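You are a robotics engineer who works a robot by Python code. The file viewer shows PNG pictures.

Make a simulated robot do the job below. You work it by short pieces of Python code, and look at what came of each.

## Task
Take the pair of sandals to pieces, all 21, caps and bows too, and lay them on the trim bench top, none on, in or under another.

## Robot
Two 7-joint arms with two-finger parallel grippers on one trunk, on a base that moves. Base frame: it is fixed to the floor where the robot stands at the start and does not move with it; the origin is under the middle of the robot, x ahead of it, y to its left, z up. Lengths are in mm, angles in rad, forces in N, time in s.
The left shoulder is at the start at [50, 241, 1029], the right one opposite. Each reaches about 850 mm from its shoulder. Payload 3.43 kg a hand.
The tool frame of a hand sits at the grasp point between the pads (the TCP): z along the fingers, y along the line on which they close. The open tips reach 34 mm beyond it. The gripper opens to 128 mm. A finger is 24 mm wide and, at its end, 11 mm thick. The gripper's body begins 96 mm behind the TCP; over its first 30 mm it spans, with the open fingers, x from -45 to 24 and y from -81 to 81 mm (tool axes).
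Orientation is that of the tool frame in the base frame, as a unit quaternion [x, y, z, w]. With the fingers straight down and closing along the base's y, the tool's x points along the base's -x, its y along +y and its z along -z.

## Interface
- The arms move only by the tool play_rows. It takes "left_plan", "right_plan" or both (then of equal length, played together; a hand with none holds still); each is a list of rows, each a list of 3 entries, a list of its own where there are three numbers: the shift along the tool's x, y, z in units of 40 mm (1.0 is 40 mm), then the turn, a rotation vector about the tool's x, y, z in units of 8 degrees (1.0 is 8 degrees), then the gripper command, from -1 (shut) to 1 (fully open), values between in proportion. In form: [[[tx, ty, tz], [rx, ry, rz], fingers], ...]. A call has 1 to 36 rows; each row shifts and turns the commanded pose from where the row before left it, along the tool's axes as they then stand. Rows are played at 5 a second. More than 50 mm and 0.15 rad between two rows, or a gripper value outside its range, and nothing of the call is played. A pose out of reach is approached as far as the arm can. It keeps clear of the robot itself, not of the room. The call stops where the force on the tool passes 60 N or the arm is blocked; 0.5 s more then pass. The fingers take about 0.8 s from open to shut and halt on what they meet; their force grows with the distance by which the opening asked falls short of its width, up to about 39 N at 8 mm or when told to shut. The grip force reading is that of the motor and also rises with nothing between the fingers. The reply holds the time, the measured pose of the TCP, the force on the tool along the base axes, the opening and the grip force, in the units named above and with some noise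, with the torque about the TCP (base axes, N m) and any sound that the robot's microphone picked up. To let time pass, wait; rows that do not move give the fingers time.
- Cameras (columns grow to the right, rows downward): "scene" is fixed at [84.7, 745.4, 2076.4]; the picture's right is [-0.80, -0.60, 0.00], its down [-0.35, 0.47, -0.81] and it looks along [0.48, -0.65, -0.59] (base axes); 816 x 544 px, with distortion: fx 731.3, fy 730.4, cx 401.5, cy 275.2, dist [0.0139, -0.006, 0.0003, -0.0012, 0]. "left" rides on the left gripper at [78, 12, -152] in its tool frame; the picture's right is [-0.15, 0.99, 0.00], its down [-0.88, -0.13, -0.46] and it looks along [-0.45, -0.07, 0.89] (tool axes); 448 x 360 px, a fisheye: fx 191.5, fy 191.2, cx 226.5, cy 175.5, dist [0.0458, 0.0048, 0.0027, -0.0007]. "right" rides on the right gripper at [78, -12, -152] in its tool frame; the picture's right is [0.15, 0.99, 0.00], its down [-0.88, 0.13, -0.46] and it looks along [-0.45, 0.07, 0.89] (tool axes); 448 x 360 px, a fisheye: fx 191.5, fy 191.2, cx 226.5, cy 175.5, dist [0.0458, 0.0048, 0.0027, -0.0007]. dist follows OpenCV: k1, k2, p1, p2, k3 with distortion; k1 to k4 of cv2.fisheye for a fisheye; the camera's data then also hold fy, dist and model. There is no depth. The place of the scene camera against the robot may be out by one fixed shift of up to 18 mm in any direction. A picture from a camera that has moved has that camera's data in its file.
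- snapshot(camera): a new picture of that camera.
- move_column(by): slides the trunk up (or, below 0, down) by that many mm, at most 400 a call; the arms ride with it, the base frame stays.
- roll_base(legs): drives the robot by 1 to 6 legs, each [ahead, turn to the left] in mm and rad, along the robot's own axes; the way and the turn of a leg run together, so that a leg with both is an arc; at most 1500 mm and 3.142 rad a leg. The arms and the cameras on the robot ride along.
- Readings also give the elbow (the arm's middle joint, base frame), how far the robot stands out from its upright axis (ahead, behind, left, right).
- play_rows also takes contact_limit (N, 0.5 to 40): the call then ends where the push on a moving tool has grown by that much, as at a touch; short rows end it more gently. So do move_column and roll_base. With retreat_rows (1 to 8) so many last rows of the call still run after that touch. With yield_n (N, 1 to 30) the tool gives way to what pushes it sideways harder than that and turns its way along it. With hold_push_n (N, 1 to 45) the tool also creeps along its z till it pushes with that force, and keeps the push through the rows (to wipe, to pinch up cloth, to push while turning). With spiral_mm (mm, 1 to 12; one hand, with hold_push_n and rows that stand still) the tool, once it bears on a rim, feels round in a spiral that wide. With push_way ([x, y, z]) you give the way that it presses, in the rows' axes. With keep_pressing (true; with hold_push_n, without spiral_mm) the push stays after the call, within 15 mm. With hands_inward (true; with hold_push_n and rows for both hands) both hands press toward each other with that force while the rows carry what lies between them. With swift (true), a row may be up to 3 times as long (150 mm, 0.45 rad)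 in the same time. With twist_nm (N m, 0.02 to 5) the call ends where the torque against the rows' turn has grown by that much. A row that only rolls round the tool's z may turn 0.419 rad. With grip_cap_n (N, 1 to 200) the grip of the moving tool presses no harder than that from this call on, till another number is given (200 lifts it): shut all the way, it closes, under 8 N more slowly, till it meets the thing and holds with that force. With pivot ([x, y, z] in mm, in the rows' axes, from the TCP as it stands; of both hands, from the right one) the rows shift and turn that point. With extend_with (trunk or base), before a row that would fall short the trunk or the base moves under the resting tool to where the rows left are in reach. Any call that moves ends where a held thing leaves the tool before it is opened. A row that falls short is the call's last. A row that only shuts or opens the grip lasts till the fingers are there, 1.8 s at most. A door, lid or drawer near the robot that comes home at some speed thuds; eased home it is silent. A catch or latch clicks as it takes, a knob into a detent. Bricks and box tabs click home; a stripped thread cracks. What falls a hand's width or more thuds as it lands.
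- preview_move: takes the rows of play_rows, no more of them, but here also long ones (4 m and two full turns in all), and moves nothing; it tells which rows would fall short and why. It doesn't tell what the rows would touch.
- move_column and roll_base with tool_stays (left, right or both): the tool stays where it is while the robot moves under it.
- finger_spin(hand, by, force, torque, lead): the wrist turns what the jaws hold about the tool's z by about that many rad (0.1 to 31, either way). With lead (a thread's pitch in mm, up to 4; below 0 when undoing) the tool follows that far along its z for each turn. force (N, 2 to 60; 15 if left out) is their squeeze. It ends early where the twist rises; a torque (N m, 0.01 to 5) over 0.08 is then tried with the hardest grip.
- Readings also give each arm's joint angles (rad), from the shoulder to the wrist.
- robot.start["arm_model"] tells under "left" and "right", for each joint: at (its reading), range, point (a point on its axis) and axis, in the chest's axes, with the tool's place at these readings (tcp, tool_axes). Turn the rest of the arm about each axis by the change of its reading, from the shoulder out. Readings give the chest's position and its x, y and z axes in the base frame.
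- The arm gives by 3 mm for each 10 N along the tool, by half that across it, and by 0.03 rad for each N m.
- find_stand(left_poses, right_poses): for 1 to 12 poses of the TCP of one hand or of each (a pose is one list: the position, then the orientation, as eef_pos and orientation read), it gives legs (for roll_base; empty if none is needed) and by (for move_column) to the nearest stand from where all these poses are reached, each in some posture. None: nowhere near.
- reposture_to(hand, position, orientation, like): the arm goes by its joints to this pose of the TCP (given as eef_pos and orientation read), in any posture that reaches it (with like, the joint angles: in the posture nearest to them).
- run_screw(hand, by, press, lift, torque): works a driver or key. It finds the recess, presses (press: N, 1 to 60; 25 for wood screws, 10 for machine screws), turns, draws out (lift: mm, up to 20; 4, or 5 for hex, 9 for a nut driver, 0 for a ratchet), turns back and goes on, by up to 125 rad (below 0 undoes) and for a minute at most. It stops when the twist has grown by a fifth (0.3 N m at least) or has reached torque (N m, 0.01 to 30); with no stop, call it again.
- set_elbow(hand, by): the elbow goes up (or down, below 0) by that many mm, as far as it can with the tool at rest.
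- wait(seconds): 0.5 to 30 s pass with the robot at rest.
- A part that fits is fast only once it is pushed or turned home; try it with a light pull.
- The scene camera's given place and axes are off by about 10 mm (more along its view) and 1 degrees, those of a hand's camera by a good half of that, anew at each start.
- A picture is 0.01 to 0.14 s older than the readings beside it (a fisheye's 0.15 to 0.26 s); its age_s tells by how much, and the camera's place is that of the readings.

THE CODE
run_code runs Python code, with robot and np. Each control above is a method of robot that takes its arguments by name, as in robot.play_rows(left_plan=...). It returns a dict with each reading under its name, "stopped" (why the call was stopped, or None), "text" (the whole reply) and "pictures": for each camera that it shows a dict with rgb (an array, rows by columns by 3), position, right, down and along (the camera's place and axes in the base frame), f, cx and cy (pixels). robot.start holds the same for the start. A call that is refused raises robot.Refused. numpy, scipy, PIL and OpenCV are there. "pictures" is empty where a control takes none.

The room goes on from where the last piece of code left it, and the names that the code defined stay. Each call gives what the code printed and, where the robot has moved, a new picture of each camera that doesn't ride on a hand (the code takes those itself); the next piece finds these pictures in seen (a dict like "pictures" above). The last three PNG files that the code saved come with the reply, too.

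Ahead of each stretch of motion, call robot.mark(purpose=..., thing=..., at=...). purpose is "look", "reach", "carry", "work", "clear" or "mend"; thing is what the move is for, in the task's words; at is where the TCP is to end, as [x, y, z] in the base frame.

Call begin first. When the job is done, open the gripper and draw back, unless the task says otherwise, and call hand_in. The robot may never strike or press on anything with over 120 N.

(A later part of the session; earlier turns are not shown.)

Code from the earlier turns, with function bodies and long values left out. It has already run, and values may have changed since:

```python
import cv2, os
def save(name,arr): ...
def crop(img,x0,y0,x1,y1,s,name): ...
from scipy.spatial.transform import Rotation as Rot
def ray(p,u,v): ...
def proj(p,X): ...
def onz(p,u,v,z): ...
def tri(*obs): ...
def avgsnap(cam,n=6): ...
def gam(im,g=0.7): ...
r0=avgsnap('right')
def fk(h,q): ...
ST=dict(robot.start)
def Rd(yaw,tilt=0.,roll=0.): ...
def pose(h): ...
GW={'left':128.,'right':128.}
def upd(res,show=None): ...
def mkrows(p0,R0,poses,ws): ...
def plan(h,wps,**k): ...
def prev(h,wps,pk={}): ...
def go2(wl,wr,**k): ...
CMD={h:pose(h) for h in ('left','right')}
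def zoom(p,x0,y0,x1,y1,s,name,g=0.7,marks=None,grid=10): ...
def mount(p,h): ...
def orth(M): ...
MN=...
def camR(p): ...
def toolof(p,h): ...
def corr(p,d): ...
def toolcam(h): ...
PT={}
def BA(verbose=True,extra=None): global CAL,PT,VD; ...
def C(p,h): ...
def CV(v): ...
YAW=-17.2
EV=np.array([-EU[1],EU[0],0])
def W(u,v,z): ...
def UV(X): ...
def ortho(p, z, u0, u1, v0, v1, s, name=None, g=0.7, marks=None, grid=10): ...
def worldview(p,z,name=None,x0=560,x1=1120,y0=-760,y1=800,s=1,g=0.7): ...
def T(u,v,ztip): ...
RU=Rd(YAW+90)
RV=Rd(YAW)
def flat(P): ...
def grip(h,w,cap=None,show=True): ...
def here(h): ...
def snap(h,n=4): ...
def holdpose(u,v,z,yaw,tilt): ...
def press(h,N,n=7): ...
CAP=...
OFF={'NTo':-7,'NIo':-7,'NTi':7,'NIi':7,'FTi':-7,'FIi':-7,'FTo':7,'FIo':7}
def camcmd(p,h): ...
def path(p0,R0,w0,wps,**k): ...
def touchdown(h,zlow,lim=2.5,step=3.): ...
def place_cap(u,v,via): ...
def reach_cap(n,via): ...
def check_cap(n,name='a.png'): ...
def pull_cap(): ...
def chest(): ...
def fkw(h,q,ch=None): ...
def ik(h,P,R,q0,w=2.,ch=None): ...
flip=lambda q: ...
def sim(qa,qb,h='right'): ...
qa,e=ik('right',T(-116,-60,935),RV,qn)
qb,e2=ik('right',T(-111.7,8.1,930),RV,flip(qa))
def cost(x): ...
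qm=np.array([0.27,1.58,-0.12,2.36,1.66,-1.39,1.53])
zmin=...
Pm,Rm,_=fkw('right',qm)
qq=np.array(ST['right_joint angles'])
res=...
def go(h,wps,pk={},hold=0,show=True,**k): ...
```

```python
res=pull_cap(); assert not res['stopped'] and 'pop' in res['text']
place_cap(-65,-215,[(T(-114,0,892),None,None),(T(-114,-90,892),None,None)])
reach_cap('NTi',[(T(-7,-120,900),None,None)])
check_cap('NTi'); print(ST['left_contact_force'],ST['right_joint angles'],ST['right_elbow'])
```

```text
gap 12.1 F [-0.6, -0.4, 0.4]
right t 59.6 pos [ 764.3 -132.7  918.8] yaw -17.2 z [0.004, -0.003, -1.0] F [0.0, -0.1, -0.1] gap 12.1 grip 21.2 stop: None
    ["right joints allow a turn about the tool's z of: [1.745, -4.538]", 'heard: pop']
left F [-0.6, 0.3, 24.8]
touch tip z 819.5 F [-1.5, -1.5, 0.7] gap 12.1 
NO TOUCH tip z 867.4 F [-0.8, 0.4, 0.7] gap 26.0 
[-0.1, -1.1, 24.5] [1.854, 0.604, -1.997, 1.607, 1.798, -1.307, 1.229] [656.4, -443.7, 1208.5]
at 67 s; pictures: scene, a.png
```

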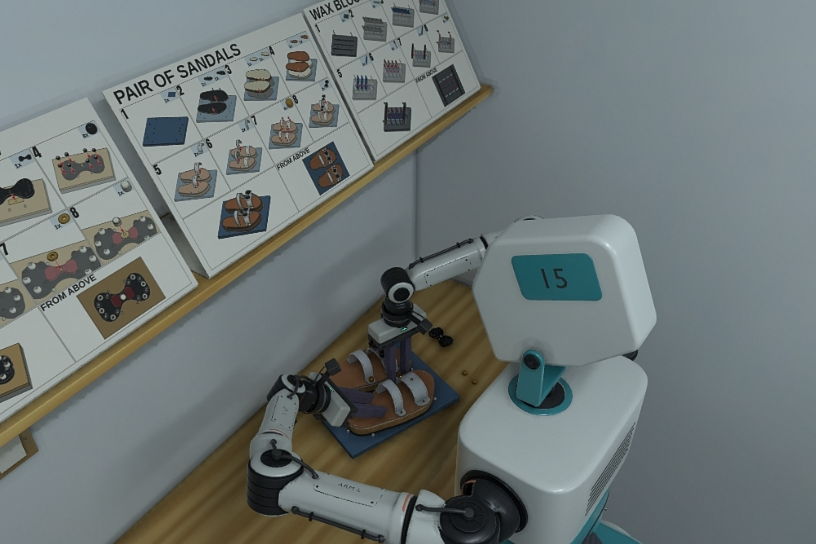

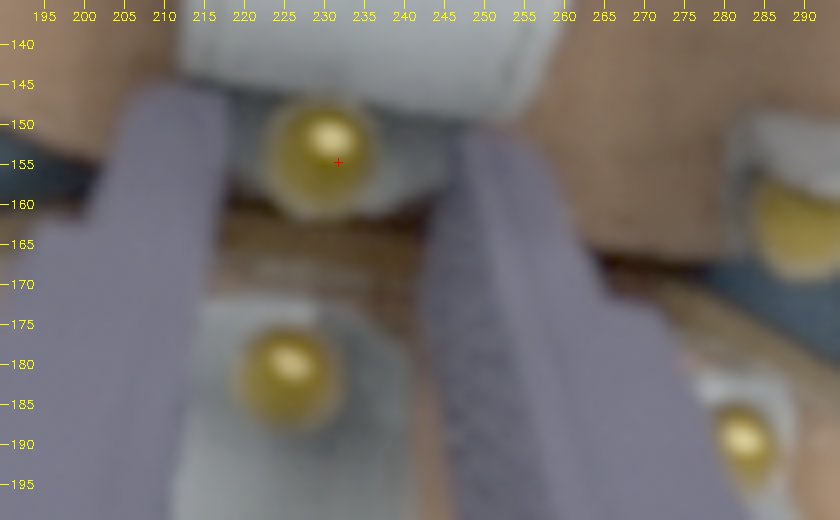

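```python
def find_cap(r,n):
    q=camcmd(r,'right'); u0,v0=proj(q,[W(*CAP[n],870.5)])[0]
    im=cv2.resize(r['rgb'],None,fx=4,fy=4,interpolation=cv2.INTER_CUBIC).astype(float)
    yy,xx=np.mgrid[0:im.shape[0],0:im.shape[1]]; uu=(xx+.5)/4-.5; vv=(yy+.5)/4-.5
    gold=(im[...,1]-im[...,2])/(im.sum(2)+1)>0.13
    m=(gold&(np.hypot(uu-u0,vv-v0)<9.5)).astype(np.uint8)
    n_,lab,st,_=cv2.connectedComponentsWithStats(m); k=1+np.argmax(st[1:,4])
    (cx,cy),rad=cv2.minEnclosingCircle(np.argwhere(lab==k)[:,::-1].astype(np.float32))
    uv=((cx+.5)/4-.5,(cy+.5)/4-.5); X=UV(onz(q,*uv,870.5)); print('cap px',np.round(uv,1),'rad %.1f'%(rad/4),'uv',X[:2],'expected',CAP[n]); return X,rad/4
def pull_cap(dv=0.):
    robot.mark(purpose='work',thing='cap',at=(here('right')+[0,0,16]).tolist())
    if abs(dv)>0.8:
        p,R=CMD['right']; rows=mkrows(p,R,[(p+dv*EV,R),(p+dv*EV,R)],[GW['right'],0]); upd(robot.play_rows(right_plan=rows,grip_cap_n=25)); GW['right']=0; CMD['right']=(p+dv*EV,R)
    else: grip('right',0,25,show=False)
    print('gap',ST['right_finger_gap'],'F',ST['right_contact_force']); assert 9<ST['right_finger_gap']<14
    res=go('right',[(here('right')+[0,0,16],None,None)],pk=dict(step=4.5),contact_limit=14); print('left F',ST['left_contact_force'])
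    assert not res['stopped'] and 'pop' in res['text']; return res
X,_=find_cap(avgsnap('right',4),'NTi')
pull_cap(-1.6)
place_cap(-30,-215,[(T(-7,-58,897),None,None),(T(-7,-120,895),None,None)])
CAP['NIi']=(-15.7,7.0)
reach_cap('NIi',[(T(-7,-120,900),None,None)])
r_=check_cap('NIi'); find_cap(r_,'NIi'); print(ST['left_contact_force'])
```

```text
cap px [231.7 155.4] rad 9.1 uv [-13.6 -51.3] expected (-14.2, -51.3)
gap 12.3 F [-0.2, -0.1, 0.0]
right t 70.3 pos [ 845.8 -224.5  917.9] yaw -17.2 z [0.002, -0.0, -1.0] F [0.3, -0.1, 0.4] gap 12.3 grip 21.4 stop: None
    ["right joints allow a turn about the tool's z of: [1.92, -4.189]", 'heard: pop']
left F [0.1, 0.8, 25.1]
touch tip z 820.6 F [-1.8, -0.6, 1.2] gap 12.3 
NO TOUCH tip z 867.4 F [-0.1, -0.4, 0.2] gap 26.3 
cap px [230.5 156.6] rad 7.4 uv [-13.7   6.1] expected (-15.7, 7.0)
[0.2, -0.6, 23.7]
at 78 s; pictures: scene, a.png
```

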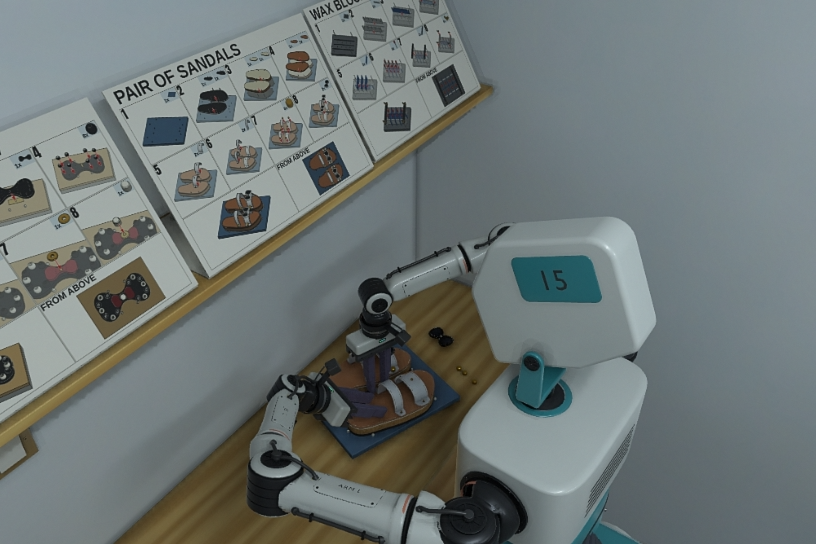

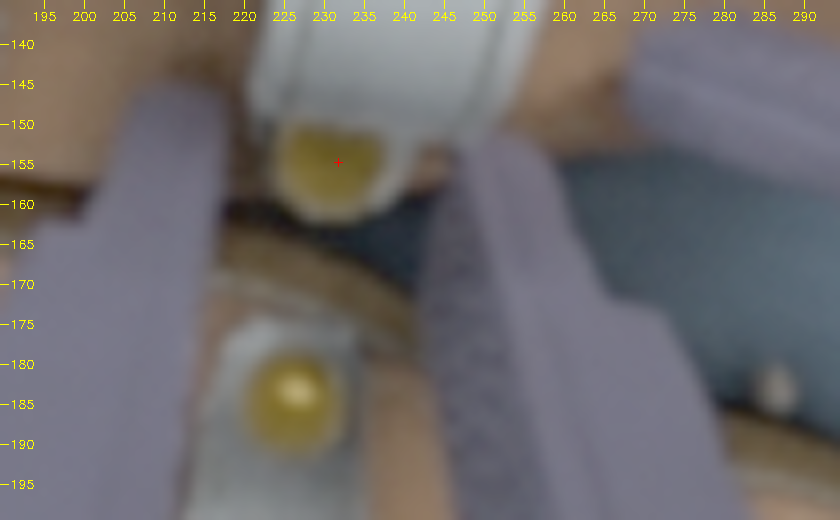

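```python
pull_cap(0)
place_cap(5,-215,[(T(-7,0,897),None,None),(T(-7,-120,895),None,None)])
robot.mark(purpose='reach',thing='toe strap',at=T(-60.2,-52.2,883).tolist())
go('right',[(T(5,-215,865),None,26),(T(-35,-130,920),None,48),(T(-60.2,-52.2,922),None,None),(T(-60.2,-52.2,900),None,None)],show=False)
touchdown('right',883,step=5)
r_=avgsnap('right',4); zoom(r_,170,100,320,230,7,'a.png',marks=proj(camcmd(r_,'right'),[W(-60.2,-52.2,897.4),W(-106,-51.3,868),W(-14.2,-51.3,868)]))
l_=avgsnap('left',4); zoom(l_,150,50,300,180,7,'b.png')
```

```text
gap 12.4 F [2.3, 0.6, 2.1]
right t 80.4 pos [ 859.6 -165.8  916. ] yaw -17.4 z [0.001, -0.004, -1.0] F [0.1, 0.3, 0.6] gap 12.1 grip 21.0 stop: None
    ["right joints allow a turn about the tool's z of: [1.92, -4.189]", 'heard: pop']
left F [-0.5, -0.2, 24.9]
touch tip z 820.7 F [-0.2, -0.8, 0.7] gap 12.1 
NO TOUCH tip z 883.0 F [0.3, -0.1, 0.4] gap 48.1
at 88 s; pictures: scene, a.png, b.png
```

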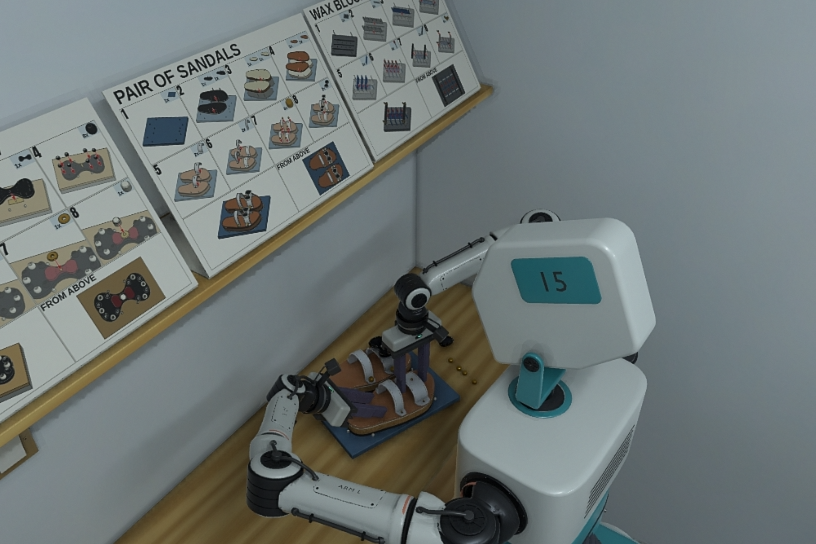

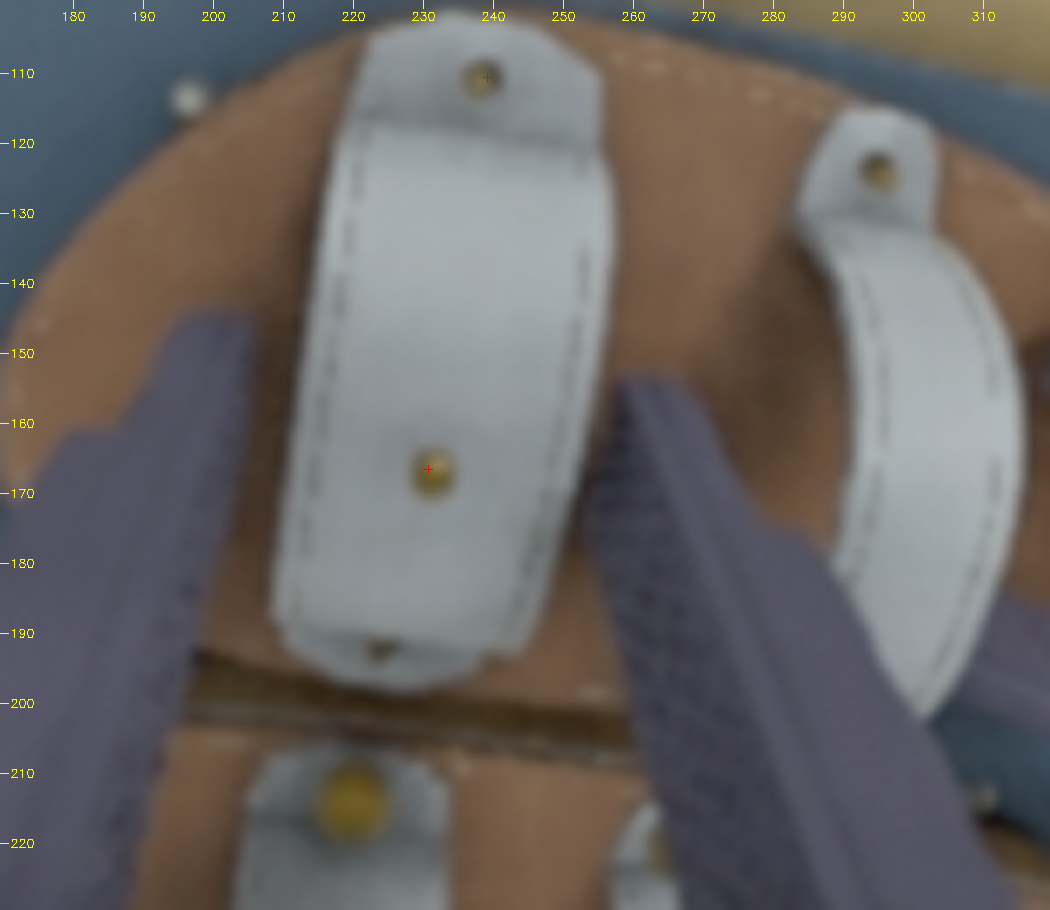

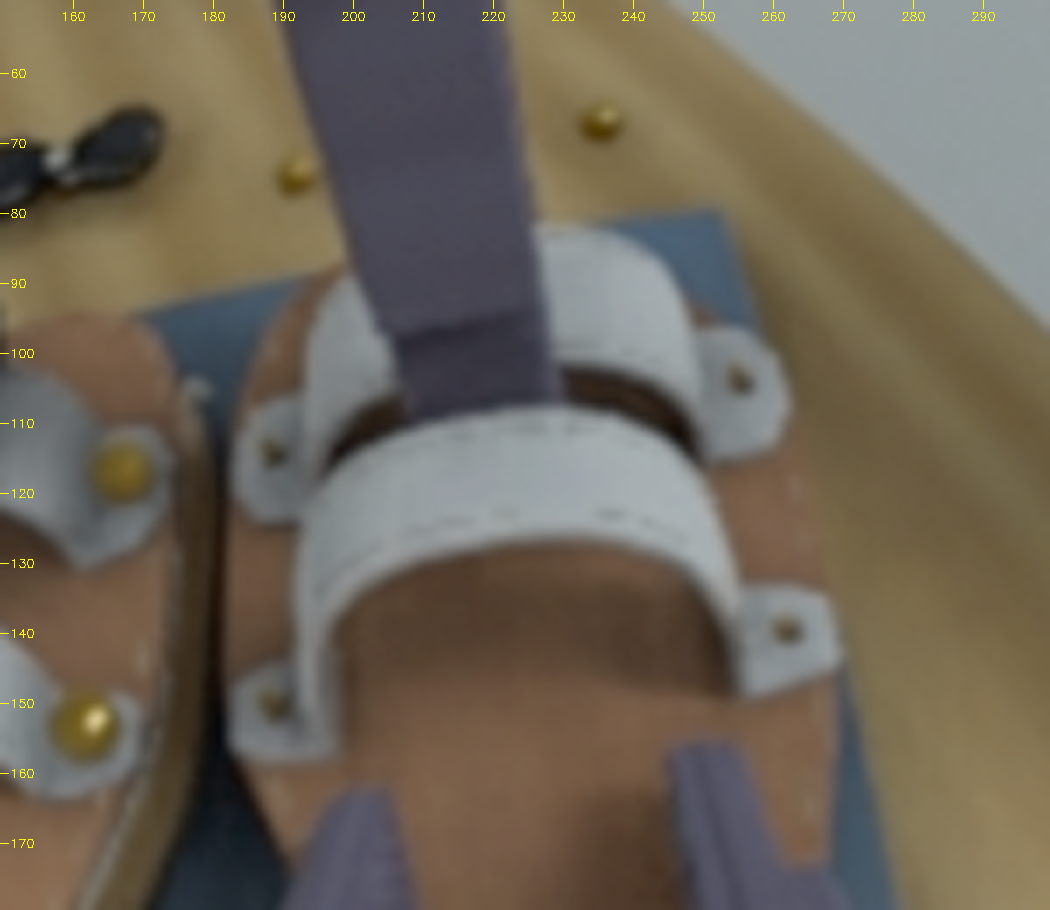

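```python
robot.mark(purpose='work',thing='toe strap',at=(here('right')+[0,0,16]).tolist())
grip('right',0,14)
res=go('right',[(here('right')+[0,0,16],None,None)],pk=dict(step=5),contact_limit=8); print(ST['left_contact_force'])
l_=avgsnap('left',4); zoom(l_,150,50,300,180,7,'b.png')
```

```text
right t 89.9 pos [ 795.  -208.8  917.5] yaw -17.4 z [0.003, 0.006, -1.0] F [0.5, -0.1, -0.1] gap 35.5 grip 11.7 stop: None
    ["right joints allow a turn about the tool's z of: [1.745, -4.363]"]
right t 91.4 pos [ 794.1 -207.4  934.3] yaw -17.4 z [0.003, 0.006, -1.0] F [0.1, -0.4, -0.1] gap 35.5 grip 11.5 stop: None
    ["right joints allow a turn about the tool's z of: [1.745, -4.363]"]
[-0.6, -0.5, 25.0]
at 91 s; pictures: scene, b.png
```

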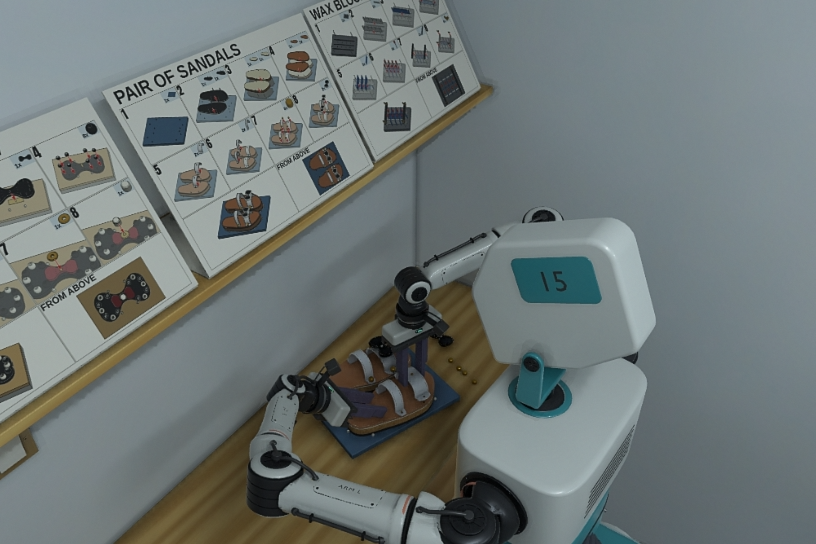

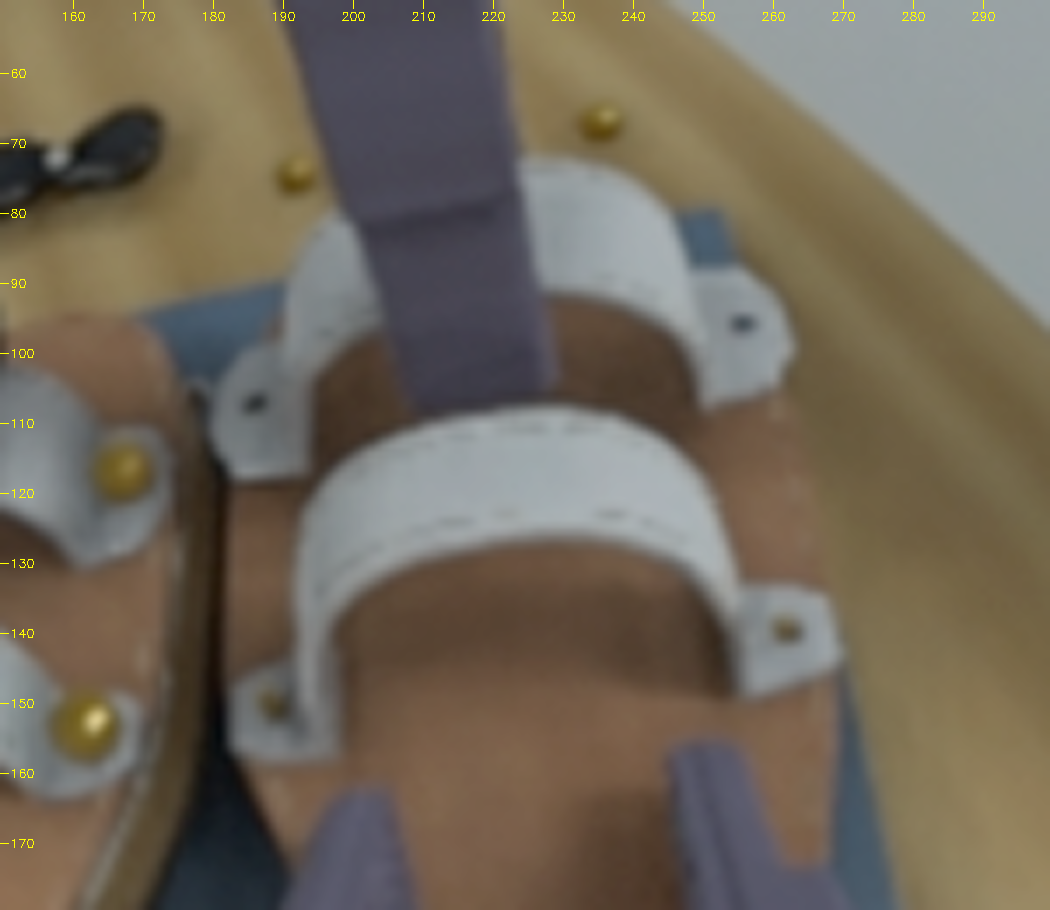

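```python
def place_strap(name,u,v,ztip,via,w):
    robot.mark(purpose='carry',thing=name,at=T(u,v,ztip).tolist())
    res=go('right',via+[(T(u,v,ztip+42),None,None),(T(u,v,ztip+6),None,None)],show=False); assert not res['stopped'],res['stopped']
    touchdown('right',ztip-4); print(ST['right_joint angles'],ST['right_elbow'])
    robot.mark(purpose='clear',thing=name,at=T(u,v,ztip+40).tolist())
    grip('right',w,show=False)
place_strap('toe strap',-35,-272,839,[(T(-60,-75,903),None,None),(T(-50,-150,900),None,None)],48)
robot.mark(purpose='reach',thing='instep strap',at=T(-60.2,7.3,897).tolist())
go('right',[(T(-35,-272,880),None,48),(T(-55,-120,930),None,36),(T(-60.2,7.3,935),None,None),(T(-60.2,7.3,914),None,None)],show=False)
touchdown('right',897,step=5)
r_=avgsnap('right',4); zoom(r_,170,100,320,230,7,'a.png',marks=proj(camcmd(r_,'right'),[W(-104.7,7.3,868),W(-15.7,7.3,868),W(-60.2,-3.2,912),W(-60.2,17.8,912)]))
l_=avgsnap('left',4); zoom(l_,130,30,300,180,6,'b.png')
```

```text
touch tip z 839.0 F [-0.5, -0.8, 0.2] gap 35.5 
[1.984, 1.267, -2.15, 1.901, 1.628, -1.361, 0.897] [501.2, -574.6, 1170.3]
NO TOUCH tip z 897.0 F [0.4, 0.2, -0.5] gap 35.6
at 100 s; pictures: scene, a.png, b.png
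```

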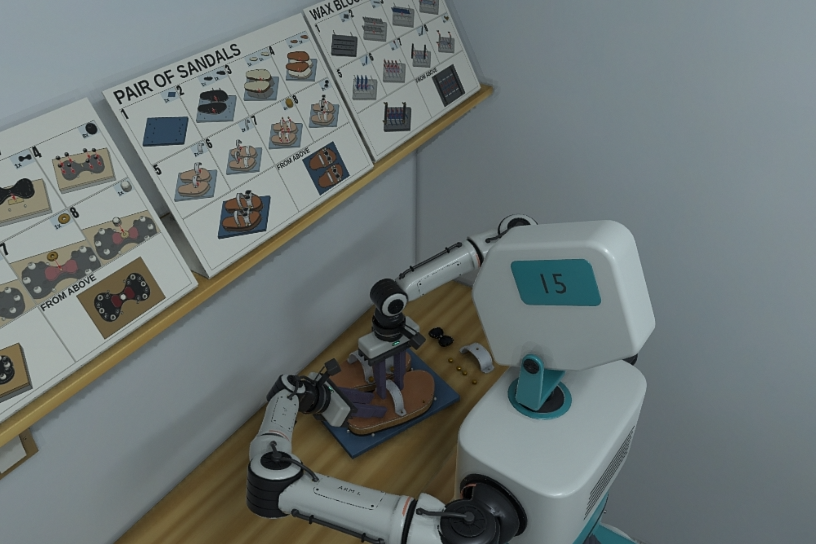

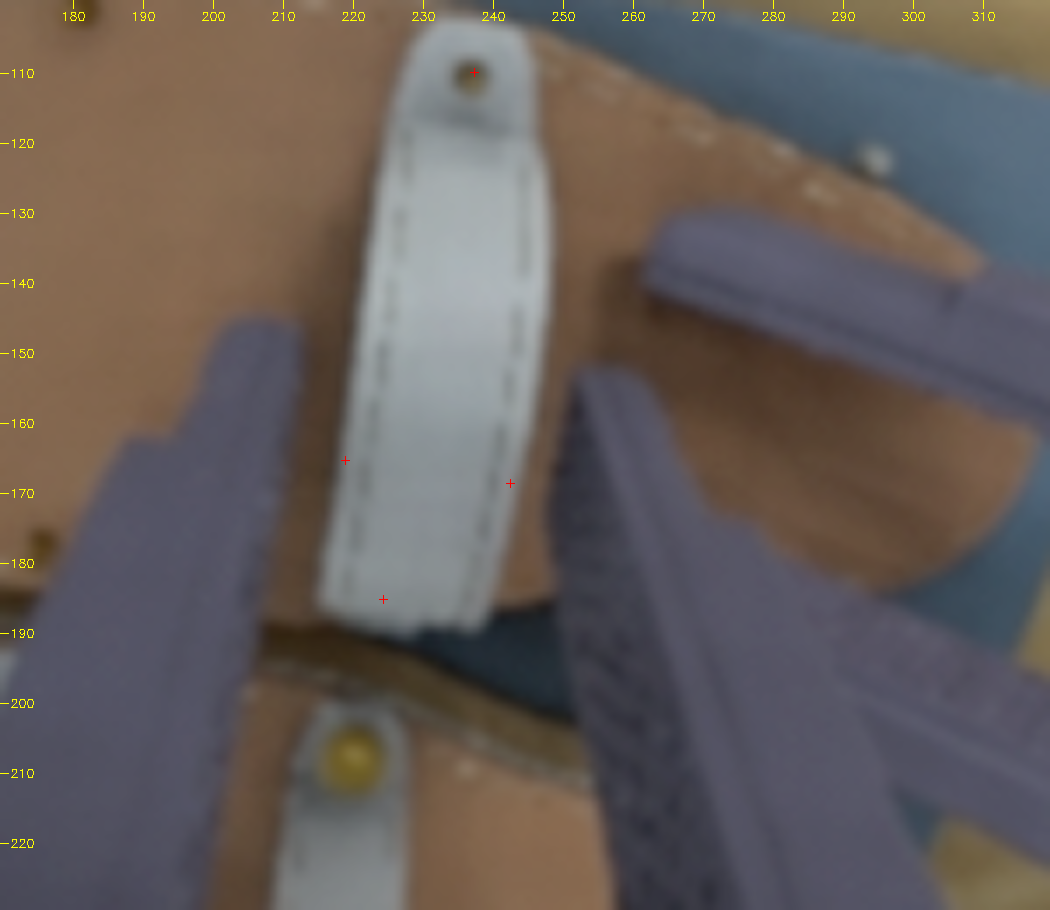

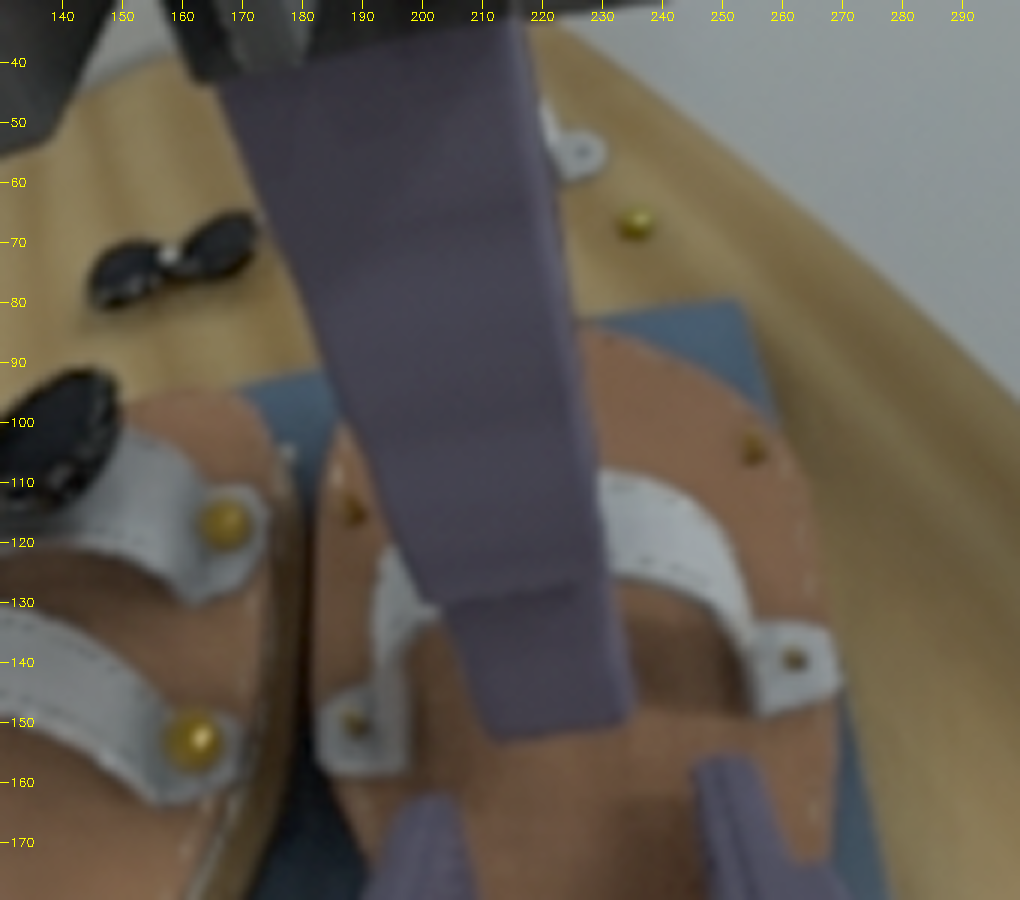

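```python
def pull_strap(name,wexp):
    robot.mark(purpose='work',thing=name,at=(here('right')+[0,0,14]).tolist())
    grip('right',0,14,show=False); print('gap',ST['right_finger_gap'],ST['right_contact_force']); assert abs(ST['right_finger_gap']-wexp)<4
    res=go('right',[(here('right')+[0,0,14],None,None)],pk=dict(step=5),contact_limit=8); assert not res['stopped']
pull_strap('instep strap',21)
place_strap('instep strap',0,-328,853,[(T(-60,-15,918),None,None),(T(-40,-150,925),None,None),(T(-5,-300,925),None,None)],36)
r_=avgsnap('right',4); zoom(r_,120,60,380,260,4,'a.png')
for yaw,tilt in ((95,50),(105,45),(100,50)):
    P2,R2=holdpose(62,52,868,yaw,tilt); print(yaw,tilt,ik('left',P2,R2,ST['left_joint angles']))
```

```text
gap 21.9 [0.0, -0.5, -0.3]
right t 102.6 pos [ 813.  -151.   944.4] yaw -17.2 z [0.004, -0.003, -1.0] F [-0.4, 0.2, -0.5] gap 21.9 grip 12.0 stop: None
    ["right joints allow a turn about the tool's z of: [1.92, -4.363]"]
touch tip z 852.4 F [-0.3, -0.4, 0.3] gap 21.9 
[1.993, 1.318, -2.126, 1.726, 1.651, -1.414, 0.675] [489.4, -577.4, 1166.9]
95 50 (array([ 1.6,  0.2, -2. ,  1. , -0.5,  0.7, -1.2]), np.float64(0.010630565418255132))
105 45 (array([ 1.8,  0.1, -2.2,  1.2, -0.4,  0.5, -1. ]), np.float64(0.024257269771496903))
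100 50 (array([ 1.6,  0.2, -2. ,  1.1, -0.5,  0.6, -1.1]), np.float64(0.012928561312522548))
at 108 s; pictures: scene, a.png
```

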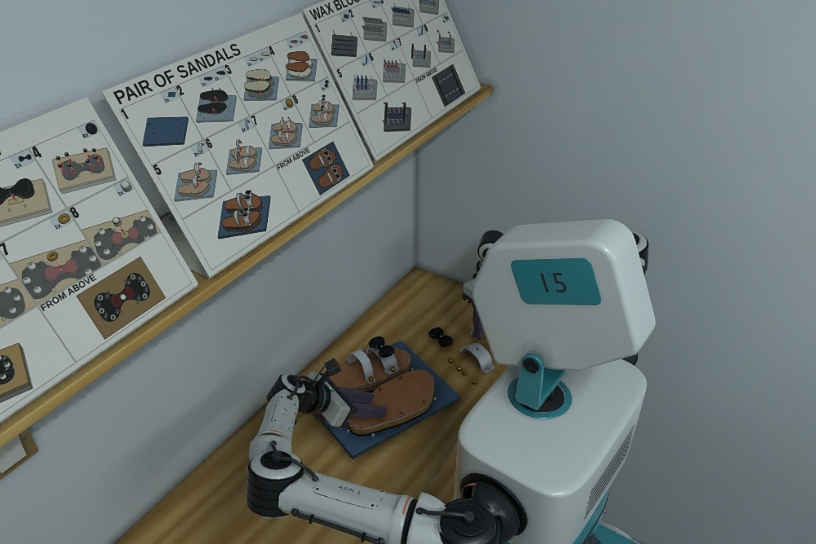

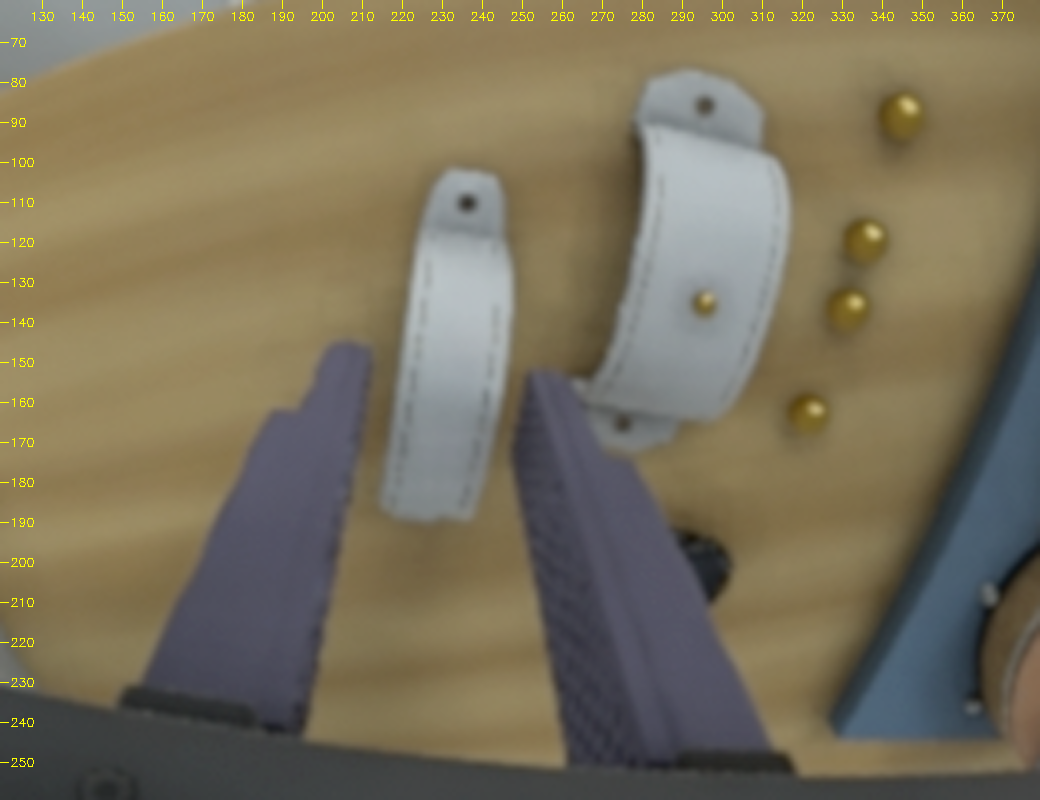

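```python
def camat(h,P,R):
    q=dict(r0); t,M=MN[h]; q['position']=P+R@t; q['right'],q['down'],q['along']=(R@M).T; return corr(q,CAL[h])
print(UV(onz(camat('right',T(-7.2,-51.3,867.4),RV),225.4,181.7,870.5)),UV(onz(camat('right',T(-8.7,7,867.4),RV),226.3,184.8,870.5)))
def go2(wl,wr,**k):
    nl=len(plan('left',wl)[0]); nr=len(plan('right',wr)[0]); n=max(nl,nr)
    a,ea,wa=plan('left',wl,n=n); b,eb,wb=plan('right',wr,n=n)
    t=robot.preview_move(left_plan=a,right_plan=b)['text']; assert t.startswith('every row is in reach'),t
    res=upd(robot.play_rows(left_plan=a,right_plan=b,**k),['left','right'])
    GW['left'],GW['right']=wa,wb
    CMD['left'],CMD['right']=(ea,eb) if not res['stopped'] else (pose('left'),pose('right'))
    print('off',[(pose(h)[0]-CMD[h][0]).round(1).tolist() for h in ('left','right')])
    return res
CMD['left']=pose('left')
P2,R2=holdpose(62,52,872,91,50); pl=here('left')
robot.mark(purpose='reach',thing='far sandal (hold it down) and its bow',at=T(59.8,-51,900).tolist())
go2([(pl+[0,0,32],None,None),(P2+[0,0,25],R2,None),(P2,None,None)],
    [(T(0,-328,900),None,36),(T(30,-200,935),Rd(YAW+45),84),(T(59.8,-51,940),RU,None),(T(59.8,-51,920),None,None)])
print(ST['left_joint angles'],ST['right_joint angles'])
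r_=avgsnap('right',4); zoom(r_,140,80,330,240,6,'a.png',marks=proj(camcmd(r_,'right'),[PT['Fb']]+[W(*CAP[n],870.5) for n in CAP if n[0]=='F']))
l_=avgsnap('left',4); zoom(l_,130,30,330,230,5,'b.png')
```

```text
[ 14.8 -52.9 870.5] [ 16.6   6.9 870.5]
left t 112.1 pos [ 943.9 -127.   896.1] yaw 91.0 z [0.017, -0.759, -0.651] F [0.9, -0.8, 11.2] gap 40.0 grip 0.0 stop: None
right t 112.1 pos [ 910.5 -241.8  952.3] yaw 72.5 z [0.0, 0.0, -1.0] F [-0.6, 0.5, -0.1] gap 83.8 grip 0.1 stop: None
    ["left joints allow a turn about the tool's z of: [1.92, -4.712]", "right joints allow a turn about the tool's z of: [3.665, -2.443]"]
off [[2.1, -0.7, -6.9], [1.0, 0.6, -1.7]]
[1.552, 0.141, -1.911, 0.869, -0.501, 0.855, -1.295] [1.834, 0.517, -1.864, 1.253, 1.84, -1.496, -0.571]
at 112 s; pictures: scene, a.png, b.png
```

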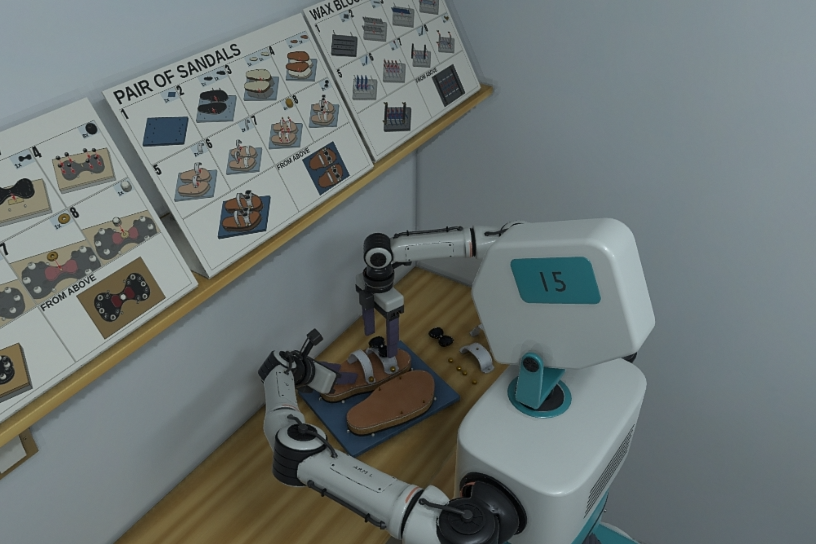

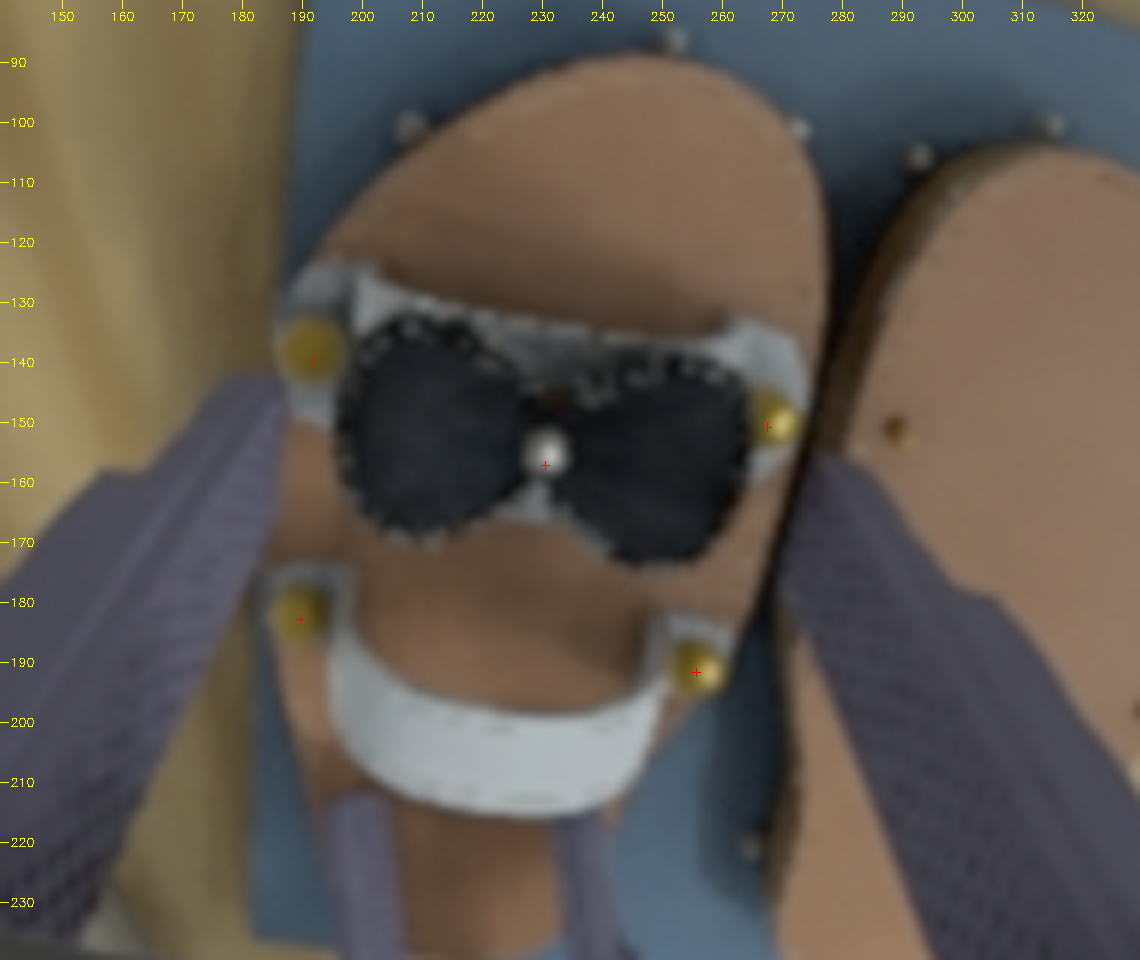

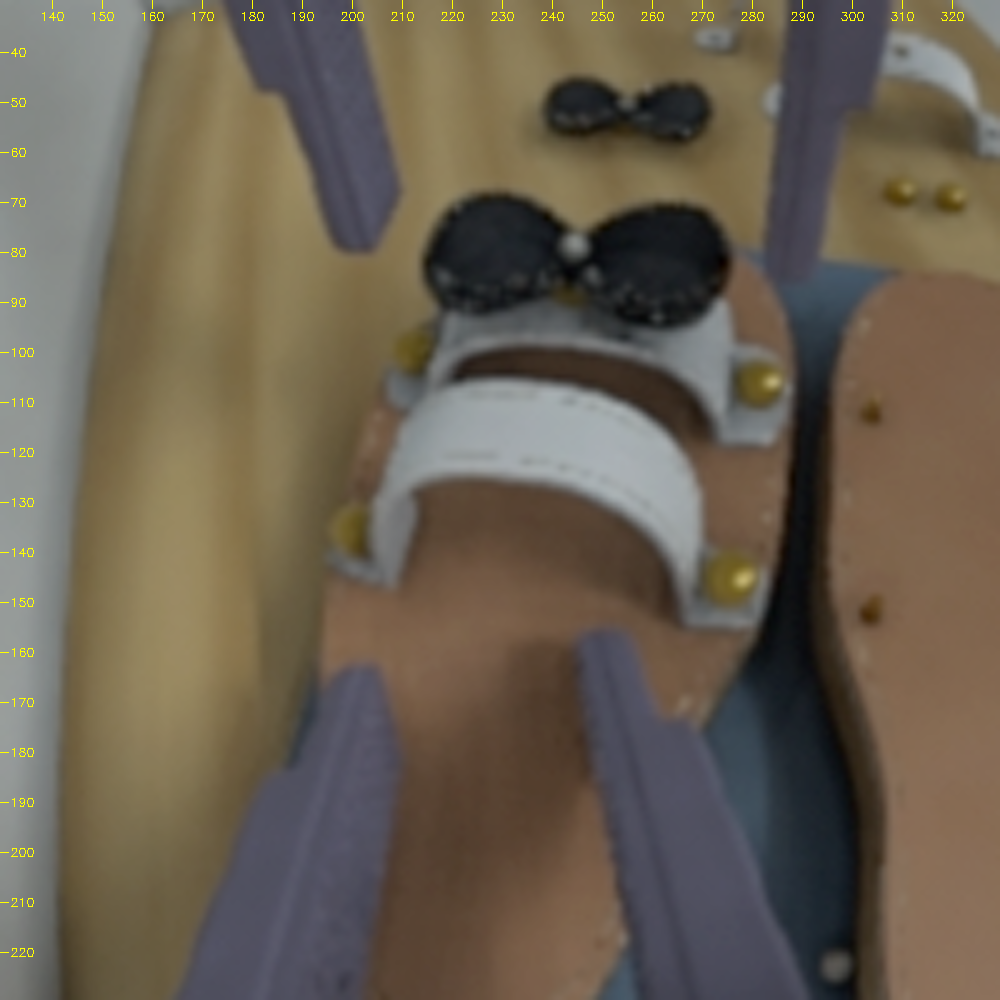

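```python
CAP.update(FTi=(14.3,-52),FIi=(15.9,7.4),FTo=(105.9,-51.8),FIo=(104.5,7.8))
CMD['left']=(pose('left')[0],R2)
robot.mark(purpose='work',thing='sandal (hold it down)',at=pose('left')[0].tolist())
press('left',25,4)
robot.mark(purpose='reach',thing='bow',at=T(59.8,-51.8,900).tolist())
go('right',[(T(59.8,-51.8,900.5),None,None)],pk=dict(step=12),show=False)
robot.mark(purpose='work',thing='bow',at=T(59.8,-51.8,916).tolist())
grip('right',0,25); assert abs(ST['right_finger_gap']-68.5)<3
res=go('right',[(here('right')+[0,0,16],None,None)],pk=dict(step=4.5),contact_limit=14); print(ST['left_contact_force'])
assert not res['stopped'] and 'pop' in res['text']
robot.mark(purpose='carry',thing='bow',at=T(80,-188,822).tolist())
go('right',[(T(62,-70,926),None,None),(T(80,-188,905),None,None),(T(80,-188,828),None,None)],show=False)
touchdown('right',817)
r_=avgsnap('right',4); zoom(r_,140,80,330,240,5,'a.png')
```

```text
left t 113.1 pos [ 943.8 -126.1  895.7] yaw 91.2 z [0.02, -0.77, -0.638] F [-1.0, 0.8, 23.5] gap 40.1 grip 0.2 stop: None
    ["left joints allow a turn about the tool's z of: [1.92, -4.712]"]
contact corner [ 64.2  52.7 864.8]
right t 116.1 pos [ 910.9 -242.5  932.6] yaw 73.0 z [0.003, -0.0, -1.0] F [0.5, -0.7, 2.0] gap 68.2 grip 22.3 stop: None
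    ["right joints allow a turn about the tool's z of: [3.665, -2.443]"]
right t 117.9 pos [ 909.7 -242.5  949.9] yaw 72.8 z [-0.002, -0.001, -1.0] F [0.0, -1.3, -0.4] gap 68.2 grip 21.5 stop: None
    ["right joints allow a turn about the tool's z of: [3.665, -2.443]", 'heard: pop']
[-0.7, -0.3, 23.7]
touch tip z 820.9 F [-0.1, -0.3, 0.2] gap 68.2
at 121 s; pictures: scene, a.png
```

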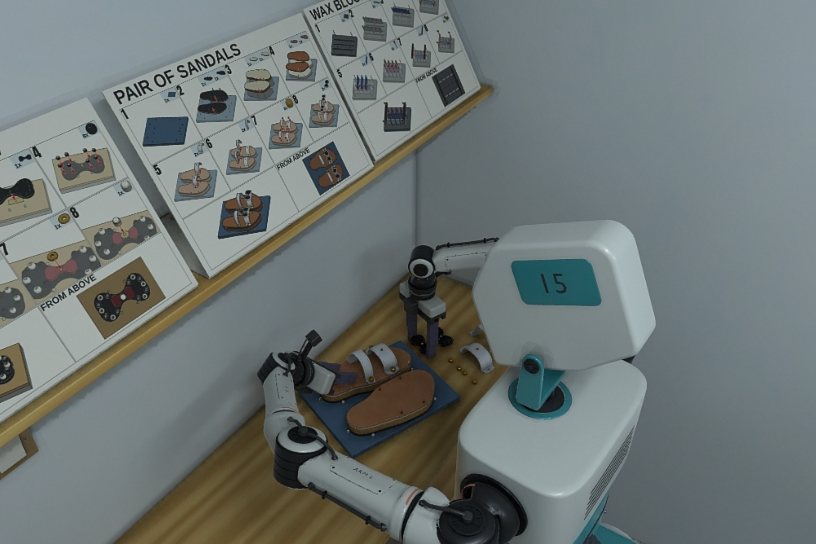

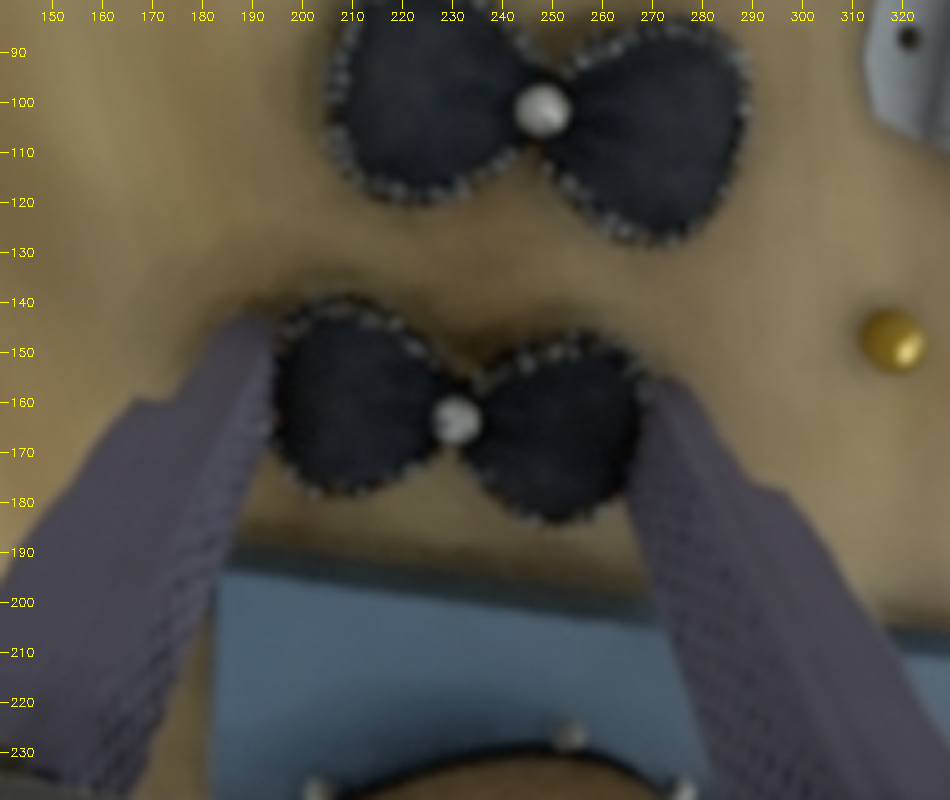

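```python
robot.mark(purpose='clear',thing='bow',at=T(80,-188,860).tolist())
grip('right',80,show=False)
u,v=CAP['FTi']; u+=OFF['FTi']
robot.mark(purpose='reach',thing='cap',at=T(u,v,867.5).tolist())
go('right',[(T(80,-188,865),None,80),(T(25,-135,905),Rd(YAW+25),26),(T(u,v-20,900),RV,None),(T(u,v,895),None,None),(T(u,v,880),None,None)],show=False)
touchdown('right',867.4,step=4)
r_=check_cap('FTi'); find_cap(r_,'FTi'); print(ST['left_contact_force'])
```

```text
touch tip z 868.0 F [1.2, -0.5, -0.4] gap 26.3 
cap px [227.7 168.3] rad 6.4 uv [ 14.8 -53.5] expected (14.3, -52)
[-0.4, 0.6, 24.3]
at 127 s; pictures: scene, a.png
```

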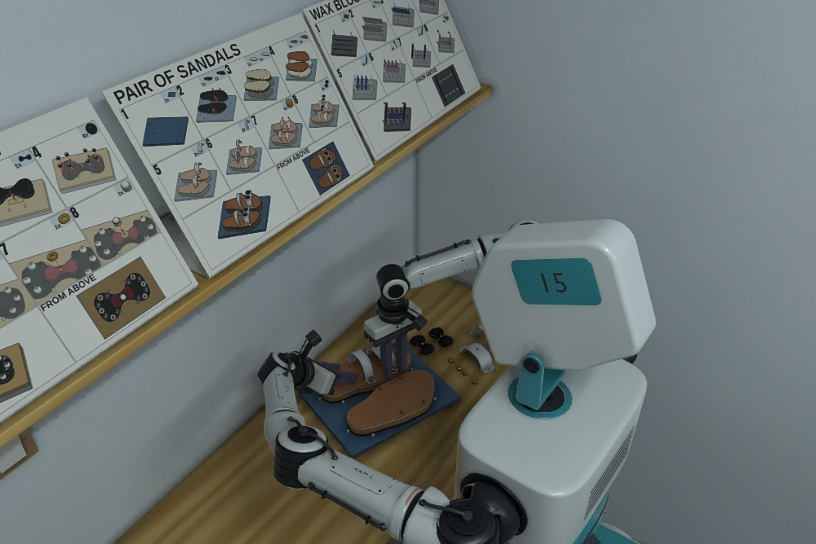

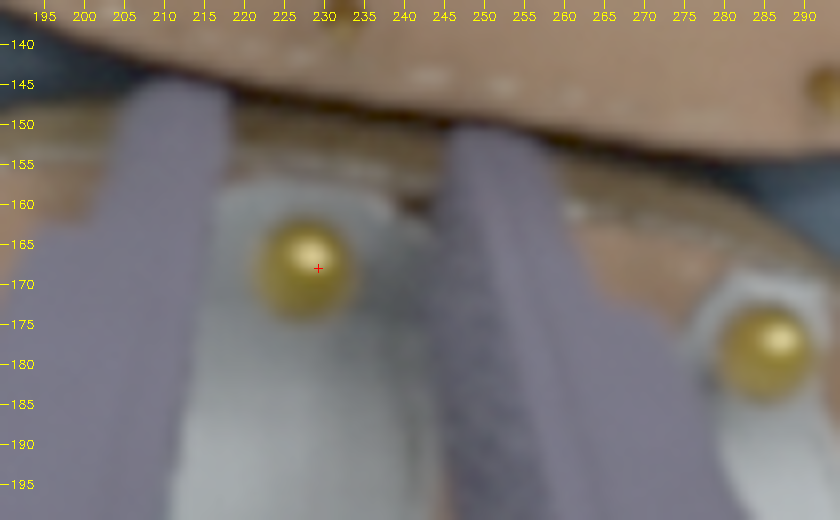

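```python
pull_cap(-1.4)
place_cap(-105-7,-179,[(T(6,-60,895),None,None),(T(-30,-135,890),None,None)])
CAP['FIi']=(16.1,6.5)
reach_cap('FIi',[(T(0,-110,897),None,None)])
r_=check_cap('FIi'); find_cap(r_,'FIi'); print(ST['left_contact_force'])
```

```text
gap 12.1 F [0.0, -0.2, 2.0]
right t 129.8 pos [ 858.2 -228.7  917.2] yaw -17.2 z [-0.001, -0.006, -1.0] F [0.8, -0.1, 0.3] gap 12.1 grip 21.3 stop: None
    ["right joints allow a turn about the tool's z of: [1.92, -4.189]", 'heard: pop']
left F [0.0, 0.4, 25.4]
touch tip z 820.4 F [0.1, 0.8, 0.6] gap 12.1 
NO TOUCH tip z 867.4 F [-0.1, 0.5, 0.4] gap 25.9 
cap px [230.1 168.9] rad 6.3 uv [16.6  7.3] expected (16.1, 6.5)
[0.5, 0.3, 25.3]
at 138 s; pictures: scene, a.png
```

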